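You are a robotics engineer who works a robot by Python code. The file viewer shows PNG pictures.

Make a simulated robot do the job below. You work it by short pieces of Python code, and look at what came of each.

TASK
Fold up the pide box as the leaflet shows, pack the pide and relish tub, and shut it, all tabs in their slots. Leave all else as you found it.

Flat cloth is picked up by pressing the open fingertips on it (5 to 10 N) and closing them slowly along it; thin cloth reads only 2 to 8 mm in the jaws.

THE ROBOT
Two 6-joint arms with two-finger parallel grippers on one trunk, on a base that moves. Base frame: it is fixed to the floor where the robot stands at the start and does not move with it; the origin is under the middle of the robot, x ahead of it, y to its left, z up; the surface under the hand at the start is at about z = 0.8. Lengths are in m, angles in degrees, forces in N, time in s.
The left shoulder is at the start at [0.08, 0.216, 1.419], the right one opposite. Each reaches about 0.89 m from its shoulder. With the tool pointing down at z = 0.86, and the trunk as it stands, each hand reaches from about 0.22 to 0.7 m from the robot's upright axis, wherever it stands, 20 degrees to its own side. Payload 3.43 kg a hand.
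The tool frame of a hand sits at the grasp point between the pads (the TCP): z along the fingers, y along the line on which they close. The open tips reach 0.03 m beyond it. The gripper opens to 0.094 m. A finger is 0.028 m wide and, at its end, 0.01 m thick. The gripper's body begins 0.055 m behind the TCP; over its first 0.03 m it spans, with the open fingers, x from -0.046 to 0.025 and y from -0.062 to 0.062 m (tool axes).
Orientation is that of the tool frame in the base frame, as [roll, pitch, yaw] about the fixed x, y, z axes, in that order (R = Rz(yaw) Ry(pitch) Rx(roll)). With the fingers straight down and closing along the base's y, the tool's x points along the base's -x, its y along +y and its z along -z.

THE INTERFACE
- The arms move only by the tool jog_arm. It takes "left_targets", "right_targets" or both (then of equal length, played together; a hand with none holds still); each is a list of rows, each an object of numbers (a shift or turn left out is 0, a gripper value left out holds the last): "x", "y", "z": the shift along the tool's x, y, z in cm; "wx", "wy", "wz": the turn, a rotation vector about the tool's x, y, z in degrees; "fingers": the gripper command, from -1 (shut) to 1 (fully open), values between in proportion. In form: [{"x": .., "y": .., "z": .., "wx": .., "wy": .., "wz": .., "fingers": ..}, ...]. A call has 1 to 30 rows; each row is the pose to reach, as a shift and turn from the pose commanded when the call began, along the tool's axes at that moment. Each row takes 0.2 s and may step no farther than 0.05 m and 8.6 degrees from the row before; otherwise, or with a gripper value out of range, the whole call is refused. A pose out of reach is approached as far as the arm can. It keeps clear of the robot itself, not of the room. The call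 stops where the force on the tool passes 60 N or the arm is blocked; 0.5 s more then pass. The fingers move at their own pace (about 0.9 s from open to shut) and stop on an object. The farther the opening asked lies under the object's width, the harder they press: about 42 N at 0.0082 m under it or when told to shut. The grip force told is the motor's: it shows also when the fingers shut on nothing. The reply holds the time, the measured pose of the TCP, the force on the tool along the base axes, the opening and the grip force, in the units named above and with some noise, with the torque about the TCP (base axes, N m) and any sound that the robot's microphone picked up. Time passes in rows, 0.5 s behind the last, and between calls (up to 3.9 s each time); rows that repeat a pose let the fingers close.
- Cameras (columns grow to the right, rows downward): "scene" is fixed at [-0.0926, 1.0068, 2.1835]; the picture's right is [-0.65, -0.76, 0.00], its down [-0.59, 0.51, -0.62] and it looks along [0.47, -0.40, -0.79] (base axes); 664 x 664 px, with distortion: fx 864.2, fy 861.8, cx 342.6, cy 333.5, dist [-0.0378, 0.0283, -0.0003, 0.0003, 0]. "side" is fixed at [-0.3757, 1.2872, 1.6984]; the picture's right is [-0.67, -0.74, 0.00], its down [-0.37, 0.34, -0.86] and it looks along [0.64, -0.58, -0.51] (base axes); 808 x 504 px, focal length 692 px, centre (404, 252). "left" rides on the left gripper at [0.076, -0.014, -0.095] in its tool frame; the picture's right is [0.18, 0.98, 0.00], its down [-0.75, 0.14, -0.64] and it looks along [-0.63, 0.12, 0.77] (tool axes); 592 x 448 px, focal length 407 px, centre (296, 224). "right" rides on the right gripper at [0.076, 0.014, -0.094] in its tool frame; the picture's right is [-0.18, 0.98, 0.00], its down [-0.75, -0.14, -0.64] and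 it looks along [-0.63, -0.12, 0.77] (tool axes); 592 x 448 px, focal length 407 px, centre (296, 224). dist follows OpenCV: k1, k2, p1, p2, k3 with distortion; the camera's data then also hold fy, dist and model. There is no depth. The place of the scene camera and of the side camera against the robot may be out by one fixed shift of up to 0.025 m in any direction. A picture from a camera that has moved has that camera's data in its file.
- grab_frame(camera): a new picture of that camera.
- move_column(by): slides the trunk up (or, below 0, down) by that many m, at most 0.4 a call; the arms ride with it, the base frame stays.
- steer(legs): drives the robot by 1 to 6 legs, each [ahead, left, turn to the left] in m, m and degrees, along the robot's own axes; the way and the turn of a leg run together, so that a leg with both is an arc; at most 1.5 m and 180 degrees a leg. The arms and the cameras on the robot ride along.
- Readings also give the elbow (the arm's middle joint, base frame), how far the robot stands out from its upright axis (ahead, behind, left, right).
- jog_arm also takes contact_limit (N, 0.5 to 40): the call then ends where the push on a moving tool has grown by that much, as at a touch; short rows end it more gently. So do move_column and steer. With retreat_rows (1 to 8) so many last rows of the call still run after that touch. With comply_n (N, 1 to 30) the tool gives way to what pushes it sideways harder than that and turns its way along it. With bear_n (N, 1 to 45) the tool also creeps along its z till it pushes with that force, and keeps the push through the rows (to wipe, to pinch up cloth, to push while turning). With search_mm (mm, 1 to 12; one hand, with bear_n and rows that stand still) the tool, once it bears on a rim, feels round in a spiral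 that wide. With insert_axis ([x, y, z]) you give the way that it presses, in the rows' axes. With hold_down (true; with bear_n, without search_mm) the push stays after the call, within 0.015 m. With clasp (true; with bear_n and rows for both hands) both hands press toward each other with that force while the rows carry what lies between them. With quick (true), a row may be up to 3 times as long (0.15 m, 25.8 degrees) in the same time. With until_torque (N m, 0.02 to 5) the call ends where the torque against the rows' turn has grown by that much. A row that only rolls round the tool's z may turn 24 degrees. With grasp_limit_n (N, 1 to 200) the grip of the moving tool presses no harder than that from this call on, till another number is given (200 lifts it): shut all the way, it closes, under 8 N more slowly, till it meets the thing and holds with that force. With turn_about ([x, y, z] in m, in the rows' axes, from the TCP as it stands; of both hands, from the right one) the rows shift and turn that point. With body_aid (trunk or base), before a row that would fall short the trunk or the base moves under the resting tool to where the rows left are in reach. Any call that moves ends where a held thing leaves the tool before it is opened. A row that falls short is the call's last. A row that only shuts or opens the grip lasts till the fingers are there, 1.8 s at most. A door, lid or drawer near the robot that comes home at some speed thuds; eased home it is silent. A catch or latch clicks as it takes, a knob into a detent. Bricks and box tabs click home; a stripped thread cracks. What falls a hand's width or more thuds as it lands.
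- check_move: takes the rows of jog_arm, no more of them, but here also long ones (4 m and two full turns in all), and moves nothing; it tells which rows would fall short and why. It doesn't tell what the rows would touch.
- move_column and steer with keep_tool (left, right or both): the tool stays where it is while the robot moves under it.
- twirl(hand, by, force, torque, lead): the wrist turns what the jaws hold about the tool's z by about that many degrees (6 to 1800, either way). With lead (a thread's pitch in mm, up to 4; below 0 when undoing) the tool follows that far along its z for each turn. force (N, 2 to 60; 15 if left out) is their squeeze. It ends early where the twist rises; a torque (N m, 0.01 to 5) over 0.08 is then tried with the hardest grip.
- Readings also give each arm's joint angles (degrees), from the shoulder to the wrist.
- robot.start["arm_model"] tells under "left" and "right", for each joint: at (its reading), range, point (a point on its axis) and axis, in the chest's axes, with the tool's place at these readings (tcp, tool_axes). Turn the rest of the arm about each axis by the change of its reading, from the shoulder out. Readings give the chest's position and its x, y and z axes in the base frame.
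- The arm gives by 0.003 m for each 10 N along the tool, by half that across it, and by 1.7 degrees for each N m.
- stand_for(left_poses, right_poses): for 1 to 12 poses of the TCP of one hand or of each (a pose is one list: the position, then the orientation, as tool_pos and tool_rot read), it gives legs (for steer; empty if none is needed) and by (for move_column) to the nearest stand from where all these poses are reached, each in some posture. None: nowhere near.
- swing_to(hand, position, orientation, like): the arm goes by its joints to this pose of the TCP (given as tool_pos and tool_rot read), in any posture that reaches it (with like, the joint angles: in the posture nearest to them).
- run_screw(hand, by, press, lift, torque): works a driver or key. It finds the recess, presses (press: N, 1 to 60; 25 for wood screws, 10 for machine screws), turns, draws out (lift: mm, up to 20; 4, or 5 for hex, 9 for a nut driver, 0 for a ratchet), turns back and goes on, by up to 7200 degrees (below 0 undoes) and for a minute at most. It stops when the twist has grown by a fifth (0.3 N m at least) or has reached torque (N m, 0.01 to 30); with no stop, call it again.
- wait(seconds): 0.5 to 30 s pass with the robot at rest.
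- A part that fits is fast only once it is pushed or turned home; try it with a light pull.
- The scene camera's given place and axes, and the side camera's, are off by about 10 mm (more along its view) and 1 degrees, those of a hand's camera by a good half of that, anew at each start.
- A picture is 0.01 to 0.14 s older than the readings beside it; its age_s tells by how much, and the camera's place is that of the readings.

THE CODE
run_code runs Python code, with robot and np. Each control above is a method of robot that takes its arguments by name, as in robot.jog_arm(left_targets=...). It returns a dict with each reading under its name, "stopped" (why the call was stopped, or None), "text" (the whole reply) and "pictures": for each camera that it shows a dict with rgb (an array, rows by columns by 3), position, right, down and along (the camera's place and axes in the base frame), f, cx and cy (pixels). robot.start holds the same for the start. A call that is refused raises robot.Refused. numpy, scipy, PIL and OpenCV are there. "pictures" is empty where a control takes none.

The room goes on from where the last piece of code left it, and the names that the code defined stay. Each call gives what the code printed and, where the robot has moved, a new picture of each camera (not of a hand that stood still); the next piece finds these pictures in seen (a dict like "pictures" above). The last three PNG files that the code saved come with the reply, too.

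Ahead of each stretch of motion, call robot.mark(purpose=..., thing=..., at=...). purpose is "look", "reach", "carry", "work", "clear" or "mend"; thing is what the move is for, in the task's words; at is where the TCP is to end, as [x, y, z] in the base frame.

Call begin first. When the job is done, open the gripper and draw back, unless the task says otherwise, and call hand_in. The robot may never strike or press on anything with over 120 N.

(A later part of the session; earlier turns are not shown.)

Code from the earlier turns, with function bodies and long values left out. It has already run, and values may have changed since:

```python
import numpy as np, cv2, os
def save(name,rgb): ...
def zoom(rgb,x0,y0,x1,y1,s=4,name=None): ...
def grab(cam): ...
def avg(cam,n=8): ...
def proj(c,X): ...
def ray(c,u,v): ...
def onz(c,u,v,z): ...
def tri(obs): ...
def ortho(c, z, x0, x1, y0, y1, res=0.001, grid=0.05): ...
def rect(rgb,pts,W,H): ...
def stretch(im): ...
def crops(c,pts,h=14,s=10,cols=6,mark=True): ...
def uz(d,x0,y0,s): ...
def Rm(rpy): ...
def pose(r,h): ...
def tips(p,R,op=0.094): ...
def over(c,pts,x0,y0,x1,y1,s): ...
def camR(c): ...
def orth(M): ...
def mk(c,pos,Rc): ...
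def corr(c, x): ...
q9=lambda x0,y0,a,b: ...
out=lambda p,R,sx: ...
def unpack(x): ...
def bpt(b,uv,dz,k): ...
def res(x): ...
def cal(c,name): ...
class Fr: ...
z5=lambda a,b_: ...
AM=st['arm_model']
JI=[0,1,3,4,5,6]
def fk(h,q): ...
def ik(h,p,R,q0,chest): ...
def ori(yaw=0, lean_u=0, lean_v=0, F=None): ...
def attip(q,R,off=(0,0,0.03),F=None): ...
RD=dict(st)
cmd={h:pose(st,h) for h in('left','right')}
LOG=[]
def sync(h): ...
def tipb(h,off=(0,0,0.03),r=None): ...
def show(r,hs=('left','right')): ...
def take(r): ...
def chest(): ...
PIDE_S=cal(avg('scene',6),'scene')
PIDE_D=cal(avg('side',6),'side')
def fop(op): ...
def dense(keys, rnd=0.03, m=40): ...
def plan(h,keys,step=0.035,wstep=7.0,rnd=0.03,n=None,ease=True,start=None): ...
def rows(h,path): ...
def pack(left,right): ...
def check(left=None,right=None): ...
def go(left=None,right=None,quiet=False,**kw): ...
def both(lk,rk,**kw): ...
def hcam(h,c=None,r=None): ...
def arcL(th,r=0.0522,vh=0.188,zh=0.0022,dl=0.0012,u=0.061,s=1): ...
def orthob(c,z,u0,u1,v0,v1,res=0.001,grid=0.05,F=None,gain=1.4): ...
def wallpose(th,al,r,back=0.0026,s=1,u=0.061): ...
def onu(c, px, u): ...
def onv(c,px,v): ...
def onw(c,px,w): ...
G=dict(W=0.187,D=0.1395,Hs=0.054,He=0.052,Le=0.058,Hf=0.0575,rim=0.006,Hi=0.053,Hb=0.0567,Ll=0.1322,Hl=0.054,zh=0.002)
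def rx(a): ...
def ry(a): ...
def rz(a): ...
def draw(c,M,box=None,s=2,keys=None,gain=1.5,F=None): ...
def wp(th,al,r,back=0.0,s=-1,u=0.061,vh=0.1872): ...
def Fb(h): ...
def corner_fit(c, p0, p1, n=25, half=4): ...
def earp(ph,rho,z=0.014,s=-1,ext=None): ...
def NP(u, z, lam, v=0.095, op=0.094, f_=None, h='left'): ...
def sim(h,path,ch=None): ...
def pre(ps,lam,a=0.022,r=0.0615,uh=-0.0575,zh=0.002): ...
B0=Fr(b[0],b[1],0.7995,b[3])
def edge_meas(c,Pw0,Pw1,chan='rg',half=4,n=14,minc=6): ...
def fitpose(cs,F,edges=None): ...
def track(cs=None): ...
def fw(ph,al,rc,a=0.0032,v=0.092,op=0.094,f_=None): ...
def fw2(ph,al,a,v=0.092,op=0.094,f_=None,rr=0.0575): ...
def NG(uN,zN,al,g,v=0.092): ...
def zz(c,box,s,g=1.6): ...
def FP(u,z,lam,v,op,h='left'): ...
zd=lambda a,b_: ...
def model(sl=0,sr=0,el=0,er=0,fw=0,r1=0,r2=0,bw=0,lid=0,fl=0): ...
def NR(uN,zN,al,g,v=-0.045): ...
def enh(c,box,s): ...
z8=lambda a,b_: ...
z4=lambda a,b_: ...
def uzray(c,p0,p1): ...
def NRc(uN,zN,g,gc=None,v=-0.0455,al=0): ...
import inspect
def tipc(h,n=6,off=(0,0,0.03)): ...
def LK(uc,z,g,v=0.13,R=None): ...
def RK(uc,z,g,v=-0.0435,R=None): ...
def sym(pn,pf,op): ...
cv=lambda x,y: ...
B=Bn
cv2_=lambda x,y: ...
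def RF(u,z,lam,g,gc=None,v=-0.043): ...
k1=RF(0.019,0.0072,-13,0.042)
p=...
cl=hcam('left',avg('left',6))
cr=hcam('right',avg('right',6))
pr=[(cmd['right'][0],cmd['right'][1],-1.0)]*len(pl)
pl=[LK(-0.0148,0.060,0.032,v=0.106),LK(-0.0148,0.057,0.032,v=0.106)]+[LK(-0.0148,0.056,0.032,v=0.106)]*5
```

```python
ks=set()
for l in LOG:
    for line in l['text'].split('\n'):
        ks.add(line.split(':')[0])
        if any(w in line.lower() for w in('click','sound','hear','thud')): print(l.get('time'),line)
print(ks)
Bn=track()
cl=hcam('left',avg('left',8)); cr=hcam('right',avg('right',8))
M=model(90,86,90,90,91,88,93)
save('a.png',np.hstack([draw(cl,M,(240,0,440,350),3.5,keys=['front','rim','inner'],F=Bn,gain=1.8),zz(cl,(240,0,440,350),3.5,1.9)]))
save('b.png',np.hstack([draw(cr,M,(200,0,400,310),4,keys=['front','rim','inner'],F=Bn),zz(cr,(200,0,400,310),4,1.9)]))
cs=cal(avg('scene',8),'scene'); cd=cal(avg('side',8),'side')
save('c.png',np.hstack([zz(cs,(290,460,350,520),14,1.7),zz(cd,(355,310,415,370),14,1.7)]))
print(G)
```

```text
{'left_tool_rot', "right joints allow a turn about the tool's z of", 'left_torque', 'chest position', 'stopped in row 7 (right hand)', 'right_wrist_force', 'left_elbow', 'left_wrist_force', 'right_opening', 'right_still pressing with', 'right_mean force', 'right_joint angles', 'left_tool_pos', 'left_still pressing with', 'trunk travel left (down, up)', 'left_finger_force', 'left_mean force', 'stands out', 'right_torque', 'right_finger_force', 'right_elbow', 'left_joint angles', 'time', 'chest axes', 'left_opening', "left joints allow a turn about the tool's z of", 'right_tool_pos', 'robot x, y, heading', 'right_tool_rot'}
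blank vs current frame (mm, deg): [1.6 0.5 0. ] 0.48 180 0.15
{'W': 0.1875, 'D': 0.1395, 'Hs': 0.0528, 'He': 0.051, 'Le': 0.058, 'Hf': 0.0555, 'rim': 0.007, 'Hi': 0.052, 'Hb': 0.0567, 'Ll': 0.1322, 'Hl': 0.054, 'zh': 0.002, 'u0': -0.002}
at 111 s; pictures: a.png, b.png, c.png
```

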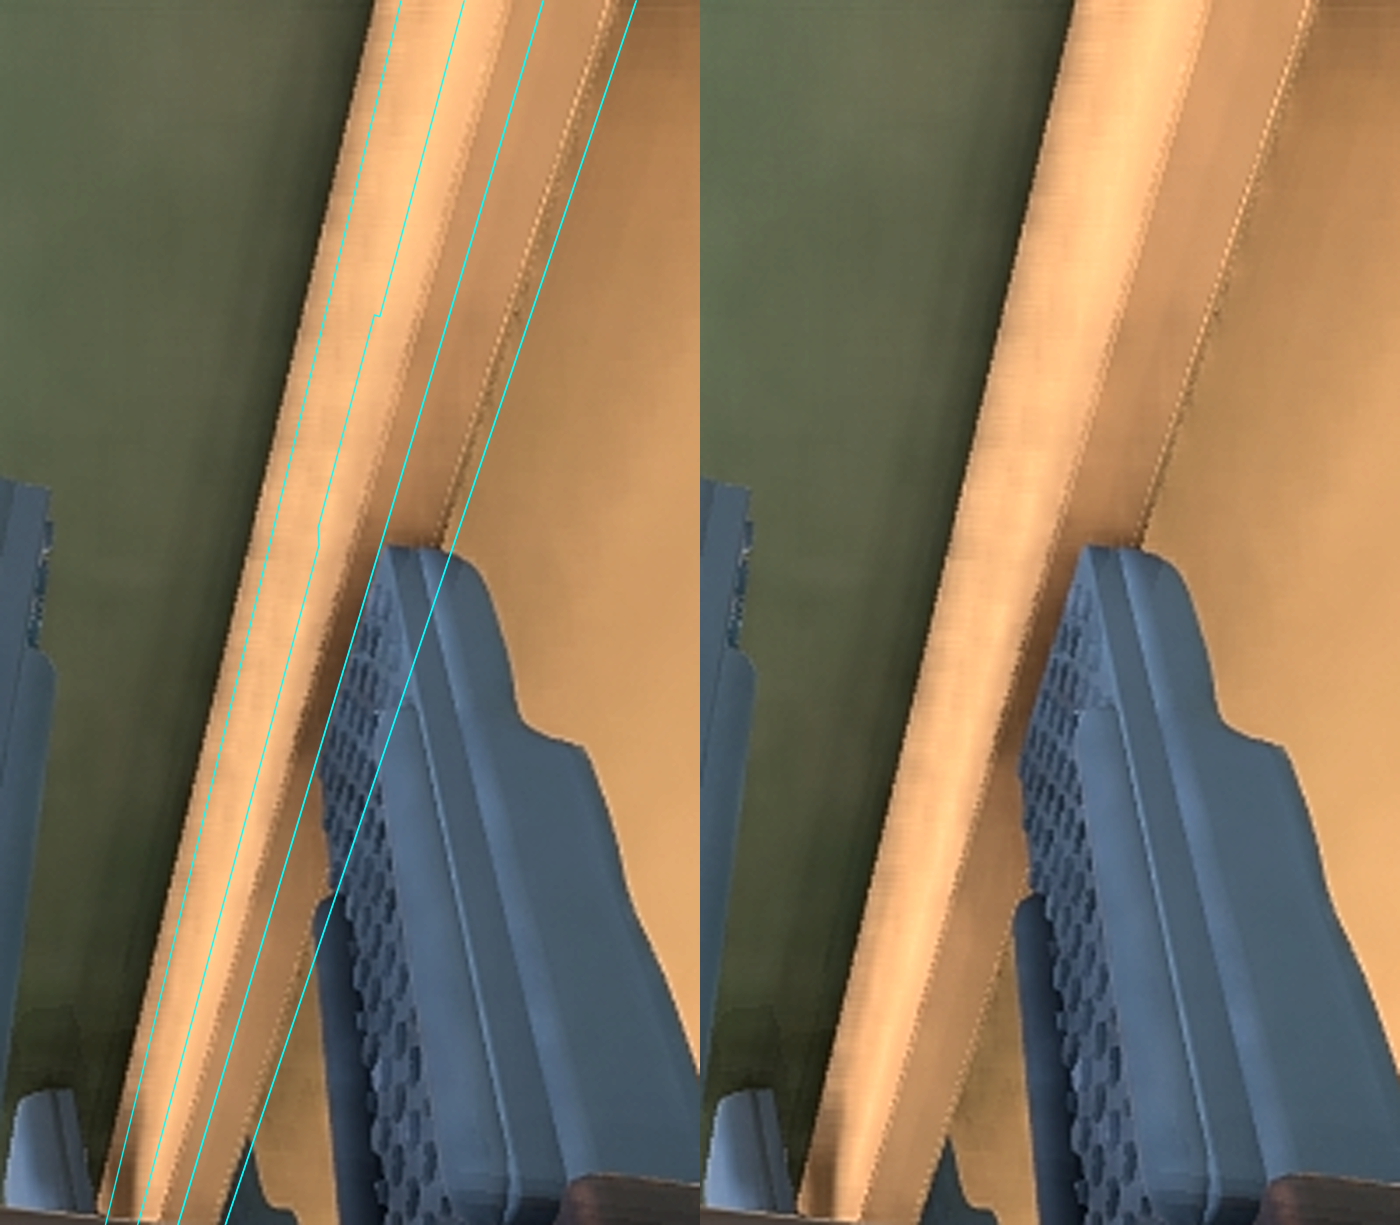

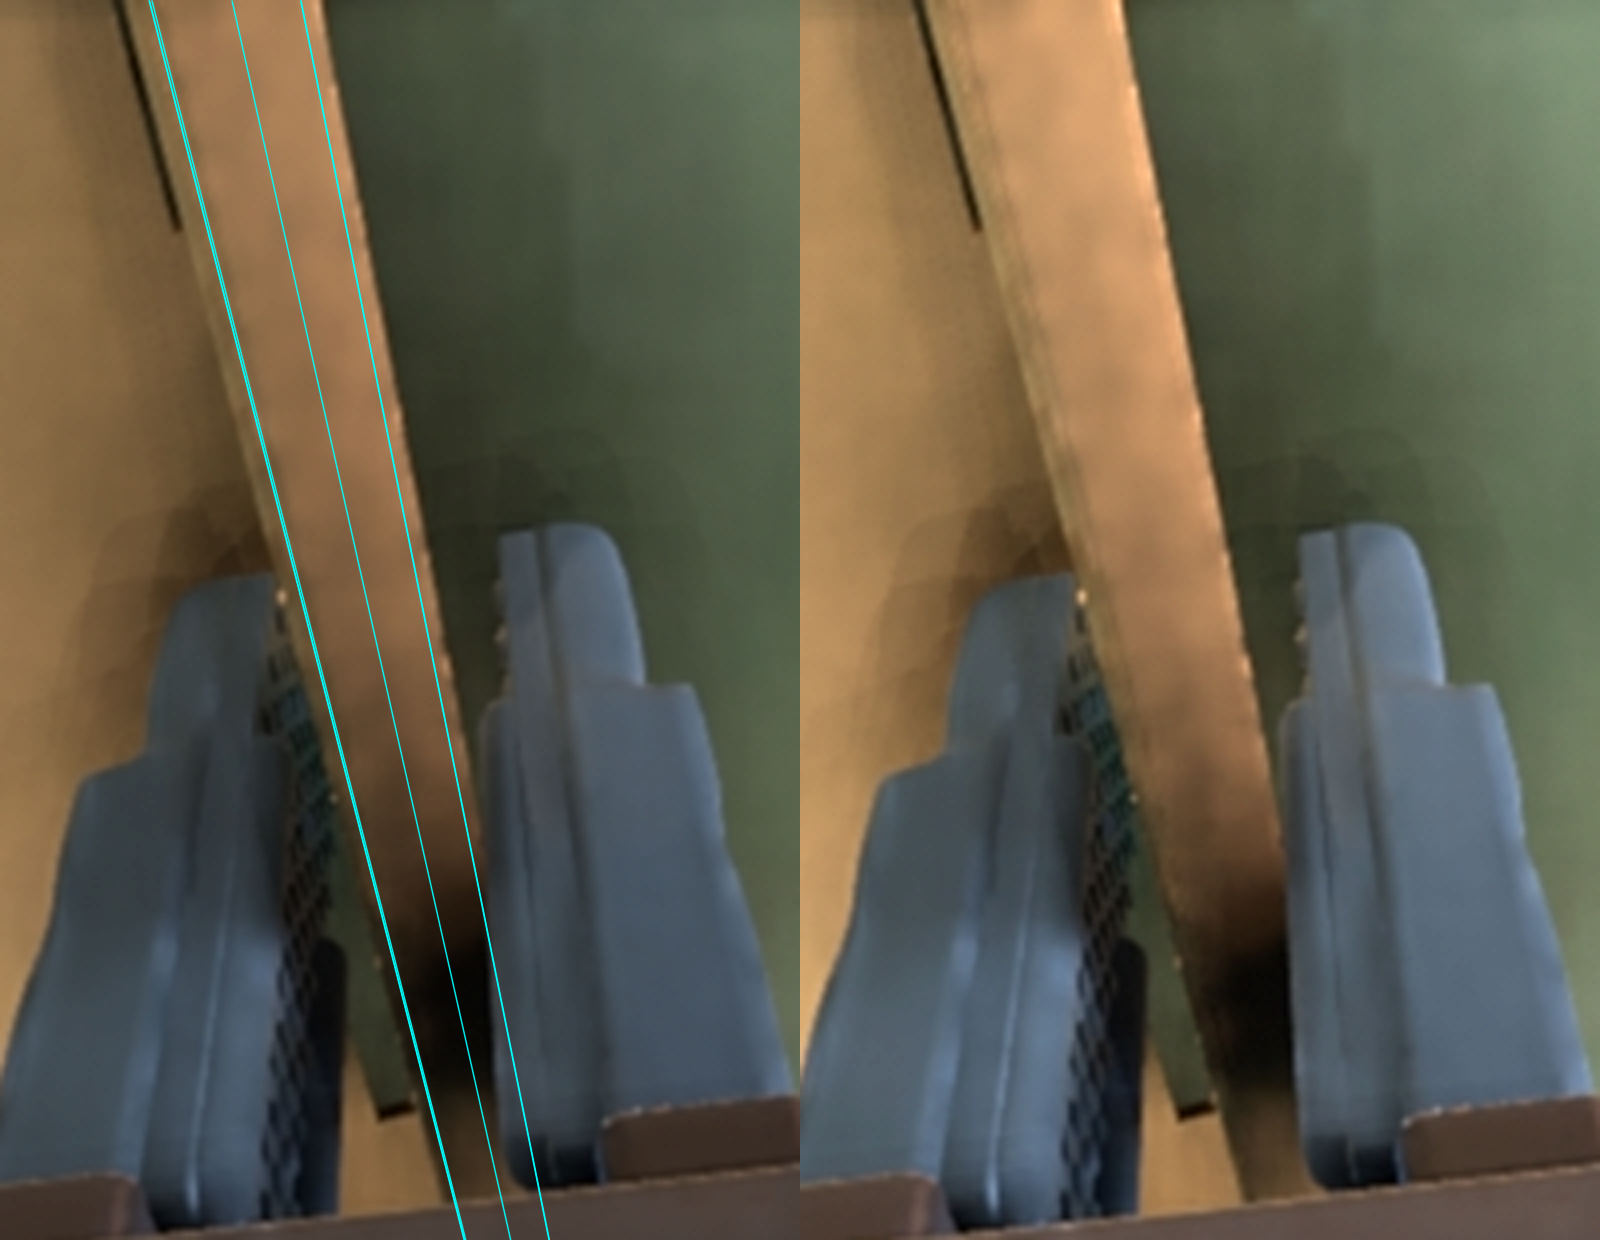

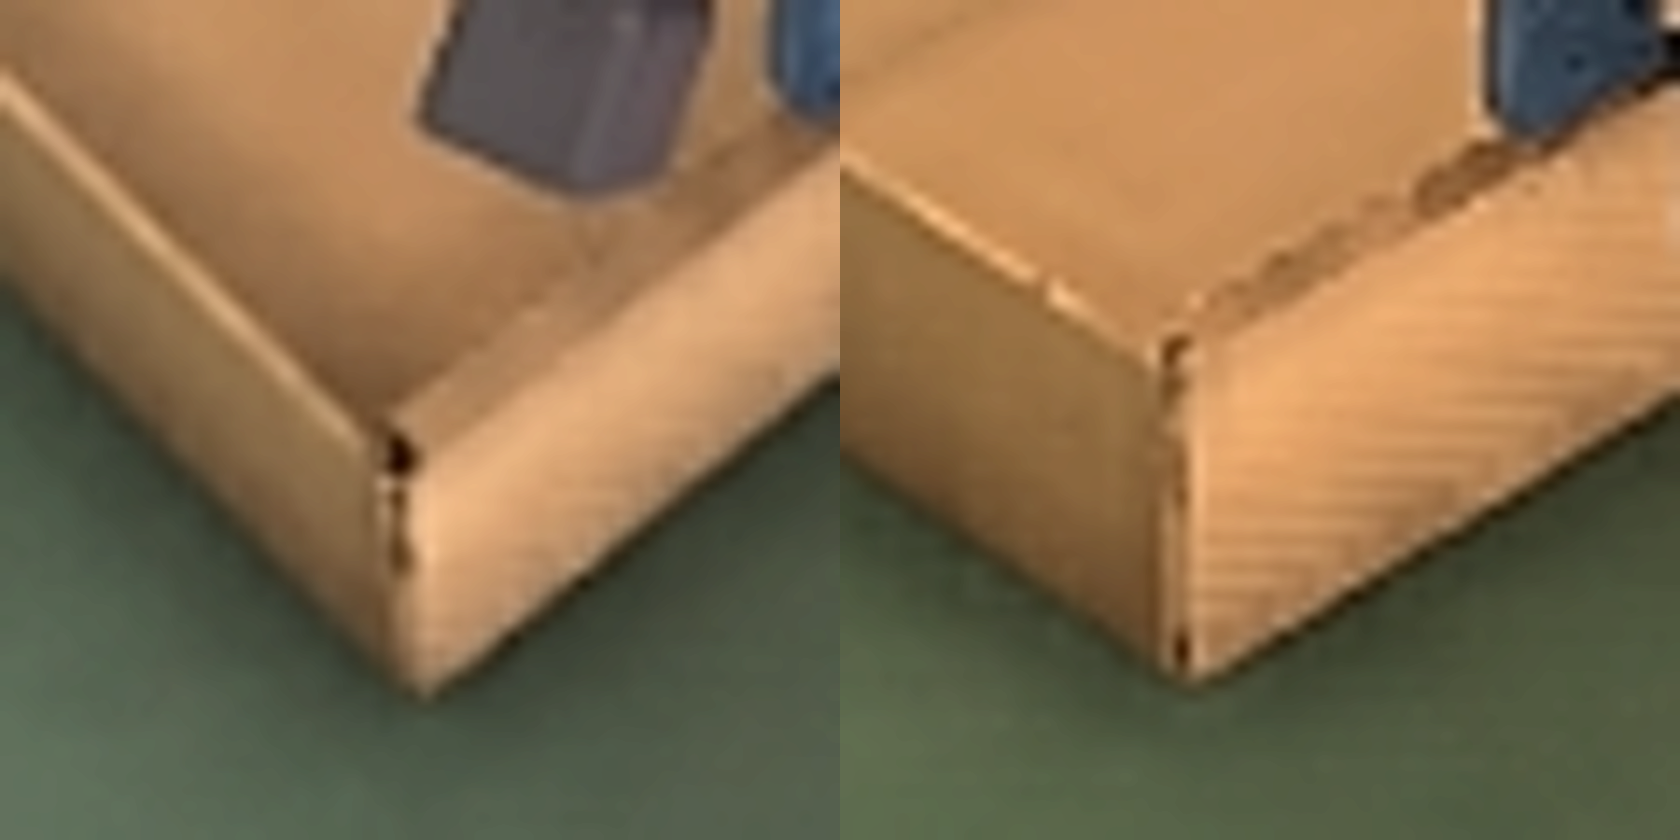

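```python
offF=np.array([0,0.0156+0.003,0.03])
q0=B.b(cmd['left'][0]+cmd['left'][1]@offF); print(q0)
pl=[]
for lam in (-2,-5,-8,-10,-10,-10,-10,-10):
    R=ori(-90,lam); pl.append((attip(q0+[0.0005,0,0],R,offF),R,fop(0.032)))
robot.mark(purpose='work',thing='tabs of the inner wall into their slots',at=list(map(float,pl[-1][0])))
r=go(left=pl,bear_n=40,hold_down=True)
print('left contact',np.round(tipb('left',offF)*1000,1))
print('N',np.round(tipb('right',(0,RD['right_opening']/2,0.03))*1000,1),'F',np.round(tipb('right',(0,-RD['right_opening']/2,0.03))*1000,1))
cr=hcam('right',avg('right',8)); save('b.png',zz(cr,(200,0,400,310),4,1.9))
```

```text
[0.00212224 0.10469301 0.05956265]
t 112.6 stopped: None
  > left_mean force: [-10.33, 2.87, 43.89]
  > left_still pressing with: 40
  > right_mean force: [8.39, 3.25, 0.08]
  > left joints allow a turn about the tool's z of: [90.0, -250.0]
  > heard: click, click
 left  tip(box) [-14.6 104.8  61.8] cmd-err [ 1.2  0.  -1. ] rot-err [0.1 0.3 0.1] F(box) [-9.3  3.  40.8] T [ 0.09 -0.2  -0.03] open 0.0296 grip 0.1
 right tip(box) [ -1.9 -40.7  11.7] cmd-err [1.2 2.1 2. ] rot-err [ 0.3 -1.4  0.2] F(box) [9.3 2.6 0.2] T [ 0.04 -0.72  0.05] open 0.0195 grip 18.4
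left contact [  3.7 104.8  58.5]
N [-11.4 -40.8  13.7] F [  7.7 -40.7   9.8]
at 113 s; pictures: scene, left, side, b.png
```

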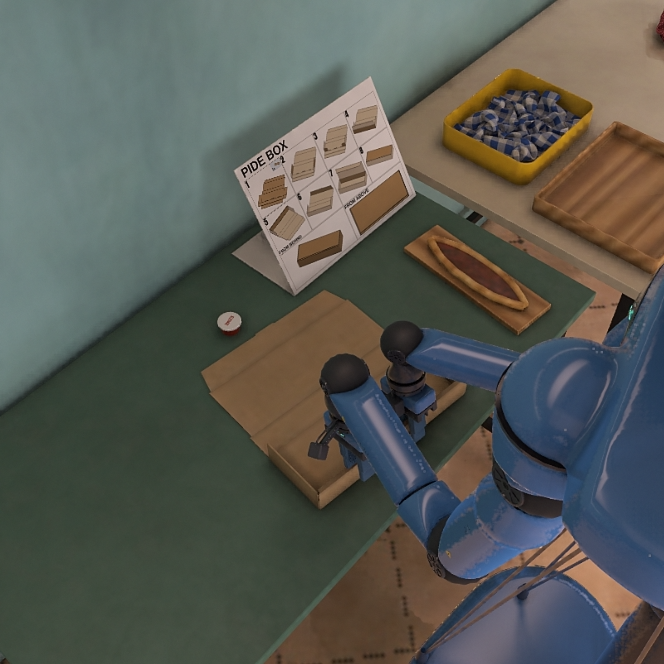

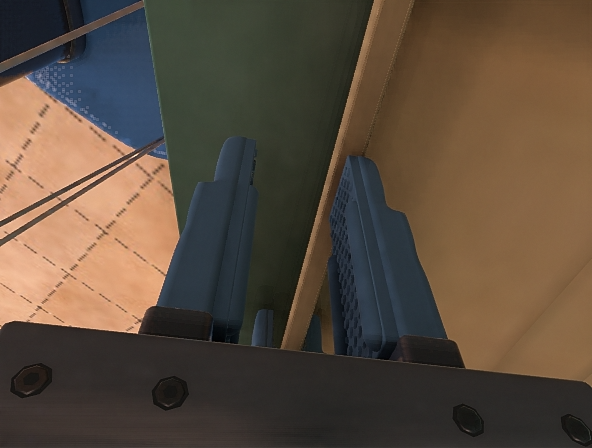

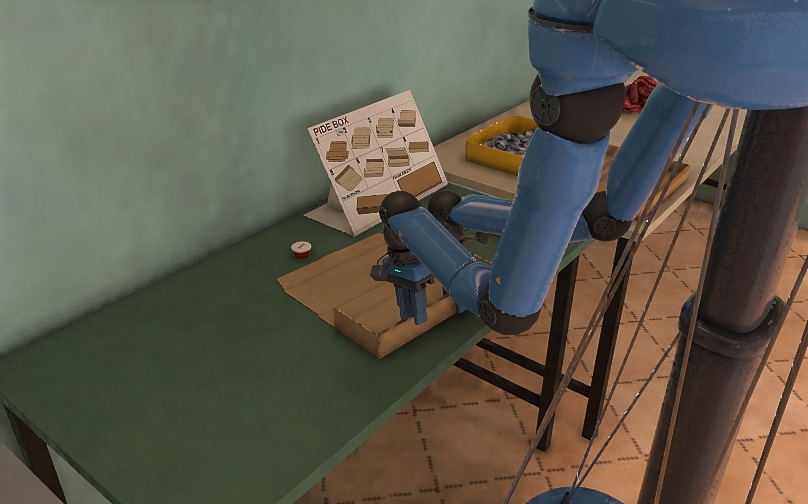

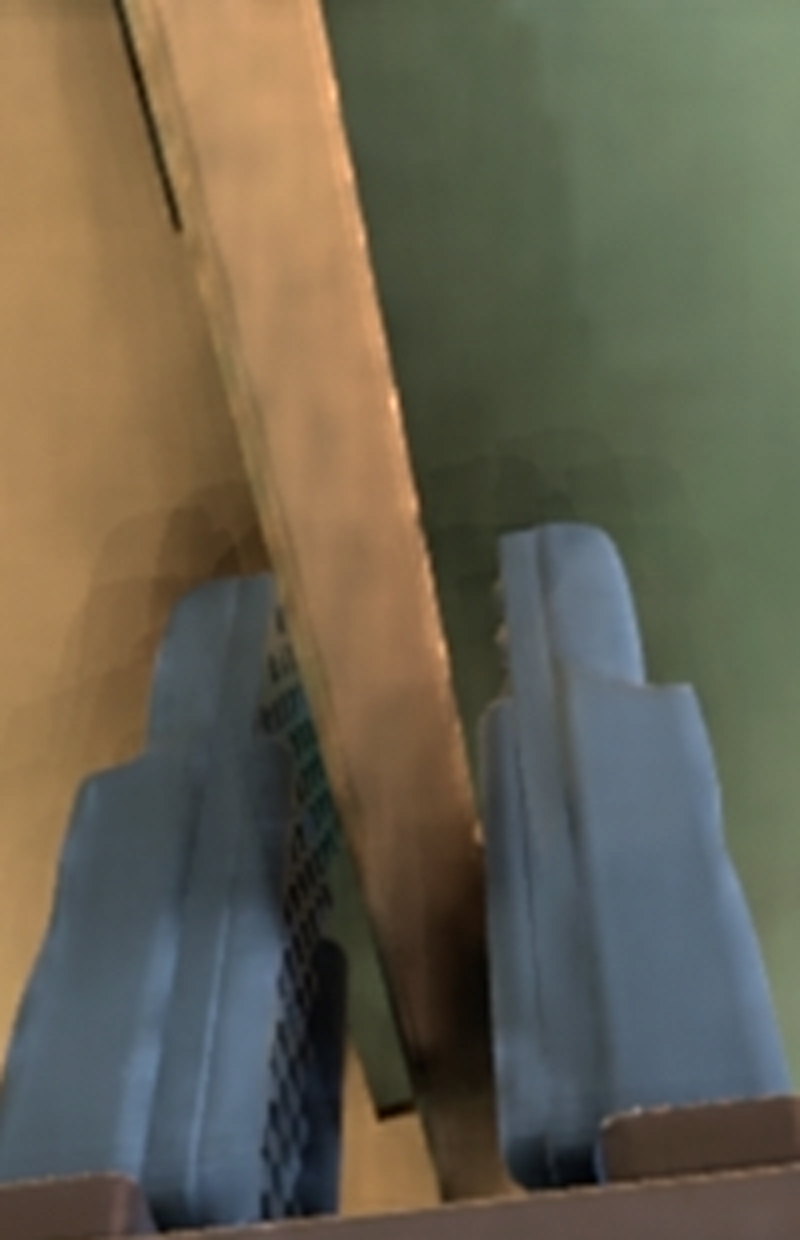

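```python
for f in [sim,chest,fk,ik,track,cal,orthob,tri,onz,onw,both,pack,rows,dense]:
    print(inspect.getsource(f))
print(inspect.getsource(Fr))
Bn=track(); print('B in B0',B0.b(Bn.o), np.degrees(np.arctan2(Bn.R[1,0],Bn.R[0,0])))
print(RD['robot x, y, heading'],RD['chest position'],RD['stands out'],RD['trunk travel left (down, up)'])
```

```text
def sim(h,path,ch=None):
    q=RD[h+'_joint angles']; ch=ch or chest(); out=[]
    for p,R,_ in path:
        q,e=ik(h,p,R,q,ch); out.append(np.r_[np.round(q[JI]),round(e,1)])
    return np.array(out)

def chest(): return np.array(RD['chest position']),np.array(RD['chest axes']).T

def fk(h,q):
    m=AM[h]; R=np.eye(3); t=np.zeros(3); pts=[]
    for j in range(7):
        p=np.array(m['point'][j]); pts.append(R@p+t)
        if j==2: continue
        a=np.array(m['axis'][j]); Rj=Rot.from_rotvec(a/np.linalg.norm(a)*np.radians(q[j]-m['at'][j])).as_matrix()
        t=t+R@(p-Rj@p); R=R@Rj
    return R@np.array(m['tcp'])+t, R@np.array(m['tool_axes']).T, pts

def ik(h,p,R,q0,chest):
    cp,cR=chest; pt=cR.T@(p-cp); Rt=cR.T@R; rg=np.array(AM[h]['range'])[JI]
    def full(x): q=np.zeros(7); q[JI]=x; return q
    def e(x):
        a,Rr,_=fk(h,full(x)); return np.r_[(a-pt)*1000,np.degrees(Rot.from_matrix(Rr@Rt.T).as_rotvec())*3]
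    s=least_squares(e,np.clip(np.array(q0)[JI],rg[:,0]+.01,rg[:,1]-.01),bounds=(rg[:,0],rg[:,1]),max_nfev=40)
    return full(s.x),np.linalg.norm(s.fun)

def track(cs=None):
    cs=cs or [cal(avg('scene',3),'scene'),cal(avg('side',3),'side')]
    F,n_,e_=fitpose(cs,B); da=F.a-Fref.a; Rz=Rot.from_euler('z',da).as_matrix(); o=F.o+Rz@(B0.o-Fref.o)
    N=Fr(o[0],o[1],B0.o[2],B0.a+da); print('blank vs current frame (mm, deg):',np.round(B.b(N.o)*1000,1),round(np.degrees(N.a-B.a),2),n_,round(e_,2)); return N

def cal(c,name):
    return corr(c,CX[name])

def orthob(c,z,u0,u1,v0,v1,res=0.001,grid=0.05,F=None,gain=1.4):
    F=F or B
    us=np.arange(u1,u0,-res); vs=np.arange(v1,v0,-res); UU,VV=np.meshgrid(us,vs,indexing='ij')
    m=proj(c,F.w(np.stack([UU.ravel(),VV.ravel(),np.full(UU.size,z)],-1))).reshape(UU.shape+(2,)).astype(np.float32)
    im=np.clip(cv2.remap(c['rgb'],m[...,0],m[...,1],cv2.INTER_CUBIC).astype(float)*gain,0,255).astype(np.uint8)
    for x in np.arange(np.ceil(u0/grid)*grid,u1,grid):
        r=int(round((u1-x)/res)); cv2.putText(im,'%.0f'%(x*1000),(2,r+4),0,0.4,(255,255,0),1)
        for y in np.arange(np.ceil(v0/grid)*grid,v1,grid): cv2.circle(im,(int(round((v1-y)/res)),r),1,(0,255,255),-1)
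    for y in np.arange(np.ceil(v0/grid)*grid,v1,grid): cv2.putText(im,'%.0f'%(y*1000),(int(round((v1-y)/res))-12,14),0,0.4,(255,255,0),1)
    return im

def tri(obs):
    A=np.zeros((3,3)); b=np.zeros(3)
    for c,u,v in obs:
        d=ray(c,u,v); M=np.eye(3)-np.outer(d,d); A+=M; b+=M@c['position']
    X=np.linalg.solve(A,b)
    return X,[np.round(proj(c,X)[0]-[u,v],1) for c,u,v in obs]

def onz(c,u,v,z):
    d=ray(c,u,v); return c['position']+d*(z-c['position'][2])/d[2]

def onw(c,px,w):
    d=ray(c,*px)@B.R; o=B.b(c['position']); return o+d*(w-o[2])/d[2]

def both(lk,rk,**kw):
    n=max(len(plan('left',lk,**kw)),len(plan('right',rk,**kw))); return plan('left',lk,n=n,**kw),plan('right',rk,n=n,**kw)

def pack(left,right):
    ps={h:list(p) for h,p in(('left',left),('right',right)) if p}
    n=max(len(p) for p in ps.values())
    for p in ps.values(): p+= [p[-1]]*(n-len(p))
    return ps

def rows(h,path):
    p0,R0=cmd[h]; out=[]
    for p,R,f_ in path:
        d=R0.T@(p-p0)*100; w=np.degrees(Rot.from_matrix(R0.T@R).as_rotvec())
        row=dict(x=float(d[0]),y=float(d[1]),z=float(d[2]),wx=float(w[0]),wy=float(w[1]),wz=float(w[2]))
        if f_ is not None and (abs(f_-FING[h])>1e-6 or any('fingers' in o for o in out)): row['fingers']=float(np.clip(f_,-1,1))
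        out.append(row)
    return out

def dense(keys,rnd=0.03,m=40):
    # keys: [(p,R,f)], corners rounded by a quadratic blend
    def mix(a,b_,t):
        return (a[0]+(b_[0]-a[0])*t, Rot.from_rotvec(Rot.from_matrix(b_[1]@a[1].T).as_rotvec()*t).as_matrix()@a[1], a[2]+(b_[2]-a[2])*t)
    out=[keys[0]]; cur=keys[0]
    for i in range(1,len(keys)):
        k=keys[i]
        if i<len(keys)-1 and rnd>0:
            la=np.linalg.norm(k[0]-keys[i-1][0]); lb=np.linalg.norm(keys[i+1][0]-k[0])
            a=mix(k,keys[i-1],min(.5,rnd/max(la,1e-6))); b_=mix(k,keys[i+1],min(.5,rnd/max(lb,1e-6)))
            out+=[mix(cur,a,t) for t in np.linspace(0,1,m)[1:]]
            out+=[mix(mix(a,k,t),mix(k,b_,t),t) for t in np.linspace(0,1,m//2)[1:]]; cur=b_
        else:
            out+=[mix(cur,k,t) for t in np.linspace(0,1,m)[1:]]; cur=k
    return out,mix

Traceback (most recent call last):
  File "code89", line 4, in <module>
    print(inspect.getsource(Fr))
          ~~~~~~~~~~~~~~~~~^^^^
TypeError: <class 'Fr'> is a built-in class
at 113 s; pictures: none, as the robot has not moved
```

```python
Bn=track(); print('B in B0',B0.b(Bn.o), np.degrees(Bn.a))
print(RD['robot x, y, heading'],RD['chest position'],RD['stands out'],RD['trunk travel left (down, up)'])
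print(B0.b(np.r_[RD['robot x, y, heading'][:2],0.8]), B0.b(np.array(RD['chest position'])))
print(type(PIDE_S),type(PIDE_D))
cs=cal(avg('scene',10),'scene'); cd=cal(avg('side',10),'side')
save('a.png',np.hstack([zz(cs,(395,215,560,340),6,1.5),zz(PIDE_D,(440,150,620,275),6,1.6)]))
save('b.png',np.hstack([zz(cs,(205,300,255,345),16,1.4),zz(cd,(278,228,328,273),16,1.4)]))
save('c.png',np.hstack([orthob(cs,0.03,-0.06,0.36,-0.56,-0.32,0.0005,F=B0),orthob(PIDE_D,0.03,-0.06,0.36,-0.56,-0.32,0.0005,F=B0)]))
```

```text
blank vs current frame (mm, deg): [1.5 0.5 0. ] 0.39 171 0.15
B in B0 [0.00541407 0.00715758 0.        ] 2.232724345921948
[0.0527, 0.3394, 6.8] [0.0493, 0.3381, 1.4175] [0.524, 0.383, 0.336, 0.356] [-0.75, 0.09]
[-0.4215421  -0.00090566  0.0005    ] [-0.42506576 -0.00181877  0.618     ]
<class 'dict'> <class 'dict'>
at 113 s; pictures: b.png, c.png
```

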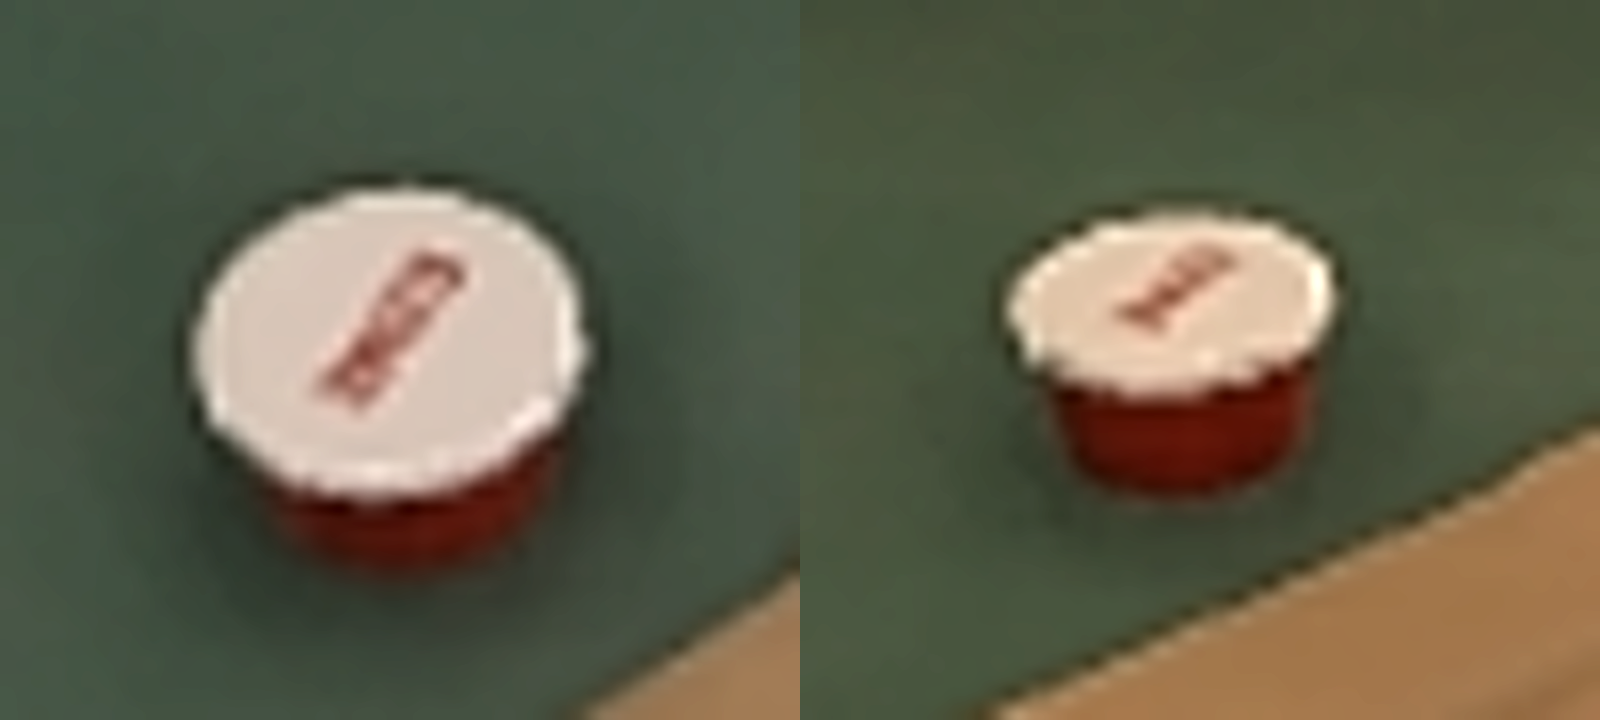

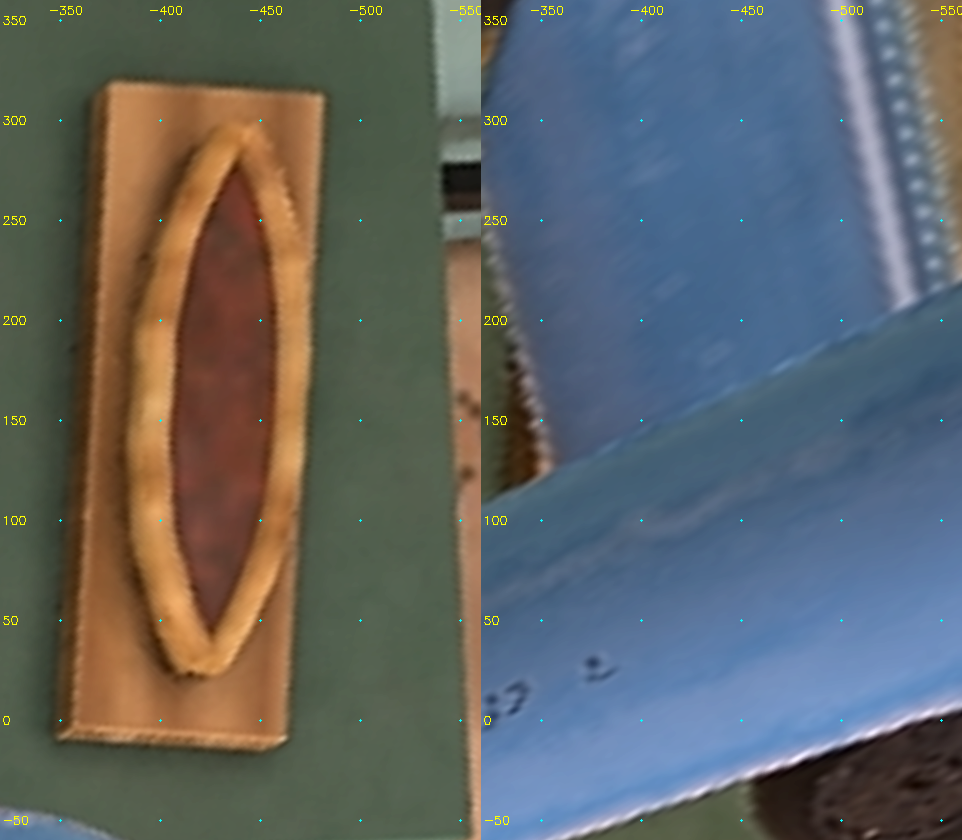

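```python
B=Bn; LY=ori(-90); RY=ori(90)
cvs=lambda x,y:(np.array([x,y])+.5)/16-.5+[205,300]
cvd=lambda x,y:(np.array([x-800,y])+.5)/16-.5+[278,228]
X,res=tri([(cs,*cvs(388,338)),(cd,*cvd(1172,301))]); print('tub top',X,B.b(X),res)
for w in (0.024,0.028,0.032): print(w,np.round(onw(cs,cvs(388,338),w),4),np.round(onw(cd,cvd(1172,301),w),4))
print('tub bottom front',onw(cs,cvs(395,577),0.0008),onw(cd,cvd(1185,497),0.0008))
pc=B0.w((0.16,-0.435,0.02)); print('pide in B',B.b(pc))
print(AM['left']['range'])
def stand(d,dz,dl=0):
    cp,cR=chest(); return (cp+cR@np.array([d,dl,0])+[0,0,dz],cR)
def marg(h,q):
    rg=np.array(AM[h]['range'])[JI]; q=np.array(q); return np.round(np.min(np.minimum(q-rg[:,0],rg[:,1]-q)))
TL={'flap0':FP(0.3825,0.001,-3,0.11,0.094),'flap45':FP(0.364,0.036,-24,0.11,0.094),'flap175':FP(0.285,0.008,-5,0.11,0.094),
    'tub-90':(attip((0.434,0.051,0.006),LY),LY,None),'tub0':(attip((0.434,0.051,0.006),ori(0,15)),ori(0,15),None),
    'tubplace':(attip((0.09,0.15,0.01),LY),LY,None),
    'lid0':(attip((0.345,0.05,0.02),ori(-90,-20)),ori(-90,-20),None),'lid1':(attip((0.18,0.05,0.18),ori(-90,-25)),ori(-90,-25),None),
    'lid2':(attip((0.043,0.05,0.107),ori(-90,20)),ori(-90,20),None),'lid3':(attip((0.01,0.05,0.06),ori(-90,10)),ori(-90,10),None)}
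TR={'hold':(attip((0.25,-0.025,0.0034),ori(0)),ori(0),None),'pide':(attip(B.b(pc),ori(0)),ori(0),None),
    'place':(attip((0.085,-0.04,0.008),RY),RY,None),'rim':(attip((0.002,-0.11,0.059),ori(90,25)),ori(90,25),None)}
for d,dz in [(0.14,-0.07),(0.17,-0.07),(0.17,-0.12),(0.2,-0.07),(0.14,-0.15)]:
    print('stand',d,dz)
    for h,T in(('left',TL),('right',TR)):
        o=sim(h,list(T.values()),stand(d,dz))
        for k,row in zip(T,o): print('   ',h,k,row,marg(h,row[:6]))
```

```text
tub top [0.90890874 0.46232362 0.82261774] [0.43510391 0.05043079 0.02311774] [array([0., 0.]), array([-0., -0.])]
0.024 [0.4345 0.0508 0.024 ] [0.4338 0.0513 0.024 ]
0.028 [0.4316 0.0526 0.028 ] [0.4281 0.0553 0.028 ]
0.032 [0.4287 0.0543 0.032 ] [0.4223 0.0593 0.032 ]
tub bottom front [0.41894938 0.06452668 0.0008    ] [0.41705271 0.0635923  0.0008    ]
pide in B [ 0.18628258 -0.42976614  0.02      ]
[[-107.0, 107.0], [-66.0, 124.0], [0.0, 0.0], [2.0, 147.0], [-164.0, 164.0], [-115.0, 115.0], [-172.0, 172.0]]
stand 0.14 -0.07
    left flap0 [-12.  40.  45.   0. -89. -82.   0.] 26.0
    left flap45 [-11.   61.   12.    3.  -94.  -83.   12.9] 10.0
    left flap175 [-13.   59.    2.    1.  -84.  -81.   69.6] 0.0
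    left tub-90 [-16.   58.   12.    0.  -62.  -78.   39.2] 10.0
    left tub0 [-17.   57.   12.   -4.  -54.   15.    4.8] 10.0
    left tubplace [-11.   51.    2.    0.  -95.  -83.  163.1] 0.0
    left lid0 [-16.   59.   12.    4.  -83.  -78.   31.7] 10.0
    left lid1 [ -20.    70.     2.     7.  -115.   -75.    90.8] 0.0
    left lid2 [ -46.    55.     2.   -19.  -106.   -36.   246.5] 0.0
    left lid3 [ -42.    51.     2.    -9.  -103.   -46.   225.7] 0.0
    right hold [-22.  23.  76.   0. -98.  26.   0.] 17.0
    right pide [  31.   12.   95.   -0. -106.  -27.    0.] 9.0
    right place [ -32.   -1.  108.    0. -107.  -54.    0.] 8.0
    right rim [-49. -31. 137. -20. -91. -40.   0.] 10.0
stand 0.17 -0.07
    left flap0 [-13.  33.  58.   1. -94. -81.   0.] 21.0
    left flap45 [ -12.   52.   29.    3. -105.  -82.    0.] 10.0
    left flap175 [ -14.   17.   85.    1. -107.  -79.    0.] 8.0
    left tub-90 [-17.   58.   12.    0.  -65.  -77.   20.9] 10.0
    left tub0 [-18.  43.  39.  -4. -68.  15.   0.] 37.0
    left tubplace [ -13.  -10.  117.    0. -107.  -81.    0.] 8.0
    left lid0 [-17.   58.   12.    4.  -86.  -78.   14.8] 10.0
    left lid1 [ -21.    68.     2.     7.  -115.   -74.   111.2] 0.0
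    left lid2 [ -52.    53.     2.   -22.  -108.   -27.   257.1] 0.0
    left lid3 [ -48.    49.     2.   -10.  -104.   -40.   236.4] 0.0
    right hold [ -23.   18.   83.    0. -101.   27.    0.] 14.0
    right pide [  33.    8.  100.   -0. -107.  -29.    0.] 8.0
    right place [ -34.   -5.  112.    0. -107.  -51.    0.] 8.0
    right rim [-59. -34. 139. -22. -92. -31.   0.] 8.0
stand 0.17 -0.12
    left flap0 [ -13.   33.   67.    1. -104.  -81.    0.] 11.0
    left flap45 [ -12.    51.    40.     4.  -115.   -82.     5.2] 0.0
    left flap175 [ -14.    18.    93.     1.  -115.   -79.     2.8] 0.0
    left tub-90 [-17.   62.   12.    0.  -73.  -77.    6.8] 10.0
    left tub0 [-18.  41.  52.  -4. -79.  14.   0.] 36.0
    left tubplace [ -13.    -9.   125.     0.  -115.   -81.     4.5] 0.0
    left lid0 [-17.   62.   12.    4.  -94.  -78.    1.7] 10.0
    left lid1 [ -21.    72.     2.     7.  -115.   -73.   131.8] 0.0
    left lid2 [ -50.    58.     2.   -20.  -115.   -33.   275.6] 0.0
    left lid3 [ -47.    53.     2.    -9.  -112.   -42.   256.7] 0.0
    right hold [ -23.   19.   90.    0. -109.   27.    0.] 6.0
    right pide [  33.     9.   107.    -0.  -115.   -29.     3.5] 0.0
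    right place [ -34.    -4.   120.     0.  -115.   -51.     3.7] 0.0
    right rim [ -58.  -32.  147.  -22. -102.  -35.    0.] 0.0
stand 0.2 -0.07
    left flap0 [-13.  27.  68.   1. -98. -81.   0.] 17.0
    left flap45 [ -12.   42.   49.    4. -114.  -81.    0.] 1.0
    left flap175 [ -15.   12.   92.    1. -109.  -78.    0.] 6.0
    left tub-90 [-18.   57.   12.    0.  -69.  -77.    3.1] 10.0
    left tub0 [-19.  35.  54.  -4. -75.  16.   0.] 40.0
    left tubplace [ -14.  -15.  121.    0. -107.  -80.    0.] 8.0
    left lid0 [-18.  52.  23.   5. -95. -77.   0.] 20.0
    left lid1 [ -23.    67.     2.     8.  -115.   -73.   131.7] 0.0
    left lid2 [ -60.    50.     2.   -25.  -110.   -17.   265.9] 0.0
    left lid3 [ -55.    47.     2.   -11.  -105.   -31.   245.7] 0.0
    right hold [ -25.   13.   89.    0. -103.   29.    0.] 12.0
    right pide [  35.    4.  104.   -0. -108.  -31.    0.] 7.0
    right place [ -38.   -9.  116.    0. -107.  -48.    0.] 8.0
    right rim [-70. -37. 140. -24. -95. -20.   0.] 7.0
stand 0.14 -0.15
    left flap0 [ -12.   39.   62.    0. -104.  -82.    0.] 11.0
    left flap45 [ -11.   59.   30.    3. -113.  -82.    0.] 2.0
    left flap175 [ -13.    23.    90.     1.  -115.   -80.    11.6] 0.0
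    left tub-90 [-16.   65.   12.    0.  -73.  -78.   17.9] 10.0
    left tub0 [-17.  48.  44.  -3. -78.  13.   0.] 37.0
    left tubplace [ -11.    -5.   126.     0.  -115.   -83.    19.3] 0.0
    left lid0 [-16.   65.   12.    4.  -94.  -78.   12.2] 10.0
    left lid1 [ -20.    77.     2.     7.  -115.   -74.   120.7] 0.0
    left lid2 [ -43.    63.     2.   -16.  -115.   -43.   273.1] 0.0
    left lid3 [ -41.    58.     2.    -8.  -115.   -49.   255.7] 0.0
    right hold [ -22.   24.   87.    0. -112.   26.    0.] 3.0
    right pide [  31.   13.  106.   -0. -115.  -27.   15.] 0.0
    right place [ -32.    -1.   121.     0.  -115.   -54.    17.7] 0.0
    right rim [ -51.   -24.   147.   -22.  -108.   -45.    10.6] 0.0
at 113 s; pictures: none, as the robot has not moved
```

```python
def iks(h,p,R,ch):
    best=None
    for q0 in ([-15,20,0,80,0,-95,-80 if h=='left' else 0],[-35,-10,0,115,0,-95,-45]):
        q0=list(q0)
        if h=='right': q0[0]=-20
        q,e=ik(h,p,R,np.array(q0,float),ch)
        if best is None or e<best[1]-0.01: best=(q,e)
        if e<0.5: break
    return best
def tab(stands,TL,TR):
    for st in stands:
        s=f'{st}: '
        for h,T in(('left',TL),('right',TR)):
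            for k,v in T.items():
                q,e=iks(h,v[0],v[1],stand(*st)); s+=f"{k}:{'X%.0f'%e if e>0.5 else ''}[{q[0]:.0f},{q[1]:.0f},{q[3]:.0f},{q[5]:.0f}] "
        print(s,'\n')
vl=0.06
TL={'flap0':FP(0.3825,0.001,-3,0.11,0.094),'flap45':FP(0.364,0.036,-20,0.11,0.094),'flap175':FP(0.285,0.008,-5,0.11,0.094),
    'tub0':(attip((0.434,0.051,0.006),ori(0,18)),ori(0,18),None),
    'tubplace':(attip((0.09,0.15,0.01),ori(-90,0,-18)),ori(-90,0,-18),None),
    'lid0':FP(0.331,0.002,-8,vl,0.094),'lid60':FP(0.25,0.135,-8,vl,0.094),'lid100':FP(0.155,0.172,0,vl,0.094),
    'lid156':FP(0.043,0.107,5,vl,0.094),'lid180':FP(0.008,0.06,5,vl,0.094)}
TR={'hold':(attip((0.25,-0.025,0.0034),ori(0)),ori(0),None),'pide':(attip(B.b(pc),ori(0)),ori(0),None),
    'place':(attip((0.085,-0.04,0.008),RY),RY,None),'rim':(attip((0.002,-0.11,0.059),ori(90,25)),ori(90,25),None)}
tab([(0.14,-0.04),(0.16,0.0),(0.16,-0.04),(0.18,0),(0.18,-0.04),(0.2,0),(0.1,0),(0.1,-0.04)],TL,TR)
```

```text
(0.14, -0.04): flap0:[-12,43,35,-81] flap45:X11[-11,58,12,-88] flap175:[-13,22,73,-100] tub0:X10[-17,53,12,-47] tubplace:[2,-6,106,-101] lid0:[-18,36,48,-92] lid60:X34[-20,19,97,-115] lid100:X43[-25,0,127,-115] lid156:[-37,-15,133,-114] lid180:[-42,-22,130,-104] hold:[-22,23,70,-93] pide:[31,11,90,-101] place:[-32,-2,104,-102] rim:[-49,-31,132,-85]  

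(0.16, 0.0): flap0:[-12,42,30,-75] flap45:X11[-12,54,12,-84] flap175:[-14,19,70,-94] tub0:X14[-18,50,12,-42] tubplace:[2,-10,102,-94] lid0:[-18,34,45,-86] lid60:X17[-21,17,95,-115] lid100:X25[-27,-2,124,-115] lid156:[-40,-20,129,-106] lid180:[-46,-26,125,-95] hold:[-23,20,67,-87] pide:[32,8,87,-95] place:[-33,-5,99,-95] rim:[-55,-34,126,-80]  

(0.16, -0.04): flap0:[-12,37,46,-86] flap45:[-12,54,19,-93] flap175:[-14,18,78,-101] tub0:[-18,47,25,-55] tubplace:[2,-10,109,-101] lid0:[-18,32,56,-96] lid60:X38[-21,15,103,-115] lid100:X44[-27,-3,130,-115] lid156:[-40,-18,135,-114] lid180:[-46,-25,131,-103] hold:[-23,19,75,-95] pide:[32,8,93,-102] place:[-33,-5,106,-102] rim:[-55,-34,133,-86]  

(0.18, 0): flap0:[-13,35,43,-81] flap45:[-12,54,12,-86] flap175:[-15,15,75,-96] tub0:X1[-19,49,12,-44] tubplace:[2,-13,105,-94] lid0:[-19,29,53,-90] lid60:X21[-22,13,100,-115] lid100:X25[-29,-5,127,-115] lid156:[-44,-23,131,-105] lid180:[-51,-28,126,-95] hold:[-24,17,72,-89] pide:[34,5,90,-95] place:[-36,-7,102,-95] rim:[-62,-35,127,-81]  

(0.18, -0.04): flap0:[-13,32,55,-90] flap45:[-12,44,39,-103] flap175:[-15,15,83,-103] tub0:[-19,39,40,-62] tubplace:[2,-13,112,-101] lid0:[-19,28,63,-98] lid60:X42[-21,12,107,-115] lid100:X44[-29,-6,133,-115] lid156:[-44,-21,137,-113] lid180:[-51,-27,133,-102] hold:[-24,16,80,-96] pide:[34,6,97,-103] place:[-36,-7,109,-102] rim:[-62,-36,134,-88]  

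(0.2, 0): flap0:[-13,29,52,-84] flap45:[-13,41,37,-98] flap175:[-15,12,80,-97] tub0:[-19,38,35,-56] tubplace:[2,-16,108,-94] lid0:[-20,25,60,-93] lid60:X24[-23,10,104,-115] lid100:X25[-30,-8,130,-115] lid156:[-48,-25,133,-104] lid180:[-56,-30,127,-94] hold:[-25,13,76,-90] pide:[35,3,93,-96] place:[-38,-10,104,-94] rim:[-70,-37,127,-84]  

(0.1, 0): flap0:X29[-11,51,12,-60] flap45:X45[-11,56,12,-77] flap175:[-12,31,50,-87] tub0:X54[-16,51,12,-37] tubplace:[2,-0,92,-94] lid0:X14[-16,51,12,-68] lid60:[-18,28,79,-115] lid100:X21[-23,7,113,-115] lid156:[-32,-12,123,-107] lid180:[-36,-18,120,-97] hold:[-20,32,47,-80] pide:[28,17,75,-92] place:[-28,3,90,-94] rim:[-40,-27,122,-78]  

(0.1, -0.04): flap0:X14[-11,55,12,-67] flap45:X34[-11,59,12,-83] flap175:[-12,29,61,-95] tub0:X36[-16,54,12,-42] tubplace:[2,-0,100,-101] lid0:[-16,54,12,-75] lid60:X23[-18,27,86,-115] lid100:X40[-23,7,120,-115] lid156:[-32,-10,129,-115] lid180:[-36,-17,126,-105] hold:[-20,30,58,-88] pide:[28,17,82,-99] place:[-28,3,97,-101] rim:[-40,-26,129,-85]
at 113 s; pictures: none, as the robot has not moved
```

```python
pL,RL=pose(RD,'left'); cmd['left']=(pL+RL[:,2]*0.00045*40,RL)
hd=np.radians(RD['robot x, y, heading'][2]); DR=0.195*np.array([np.cos(hd),np.sin(hd),0])
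RZ=ori(0)
Lend=FP(0.387,0.085,-3,0.105,0.094); Rend=attip((0.25,-0.04,0.085),RZ)
lk=[(pL-RL[:,2]*0.03,RL,fop(0.04)),(Lend[0]-DR,Lend[1],1.0)]
pr0,Rr0=cmd['right']
o1=(pr0+B.R@[0.001,0,0.002],Rr0,fop(0.042))
rk=[(attip((0.0,-0.044,0.085),ori(80,-4)),ori(80,-4),fop(0.045)),(Rend-DR,RZ,1.0)]
pr=[o1,o1]+plan('right',rk,start=o1,wstep=8.2,step=0.03)
pl=plan('left',lk,n=len(pr)-3)
print(len(pl),len(pr))
for k in pr: print(np.round(B.b(k[0]+k[1]@np.array([0,0,0.03]))*1000,1),round(k[2],2))
check(left=pl,right=pr)
```

```text
12 15
[ -4.5 -43.5  11.9] -0.11
[ -4.5 -43.5  11.9] -0.11
[ -3.6 -43.5  26.6] -0.09
[ -1.8 -43.7  56.1] -0.07
[  3.  -44.5  73.1] 0.02
[  8.5 -45.5  79.3] 0.12
[ 14.  -46.6  82.5] 0.22
[ 19.6 -47.7  84.2] 0.33
[ 25.3 -48.9  84.9] 0.43
[ 31. -50.  85.] 0.54
[ 36.7 -51.3  85. ] 0.64
[ 42.3 -52.5  85. ] 0.75
[ 48.  -53.8  85. ] 0.86
[ 53.6 -55.1  85. ] 0.96
[ 55.6 -55.5  85. ] 1.0
left hand would fall short: row 3 (row 3: joint 5 at its end (1 is at the shoulder); short by 0.006 m and 0.0 degrees; another posture of the arm reaches the last pose; with body_aid the robot looks for a place from which the rows are in reach)
at 113 s; pictures: scene, side
```

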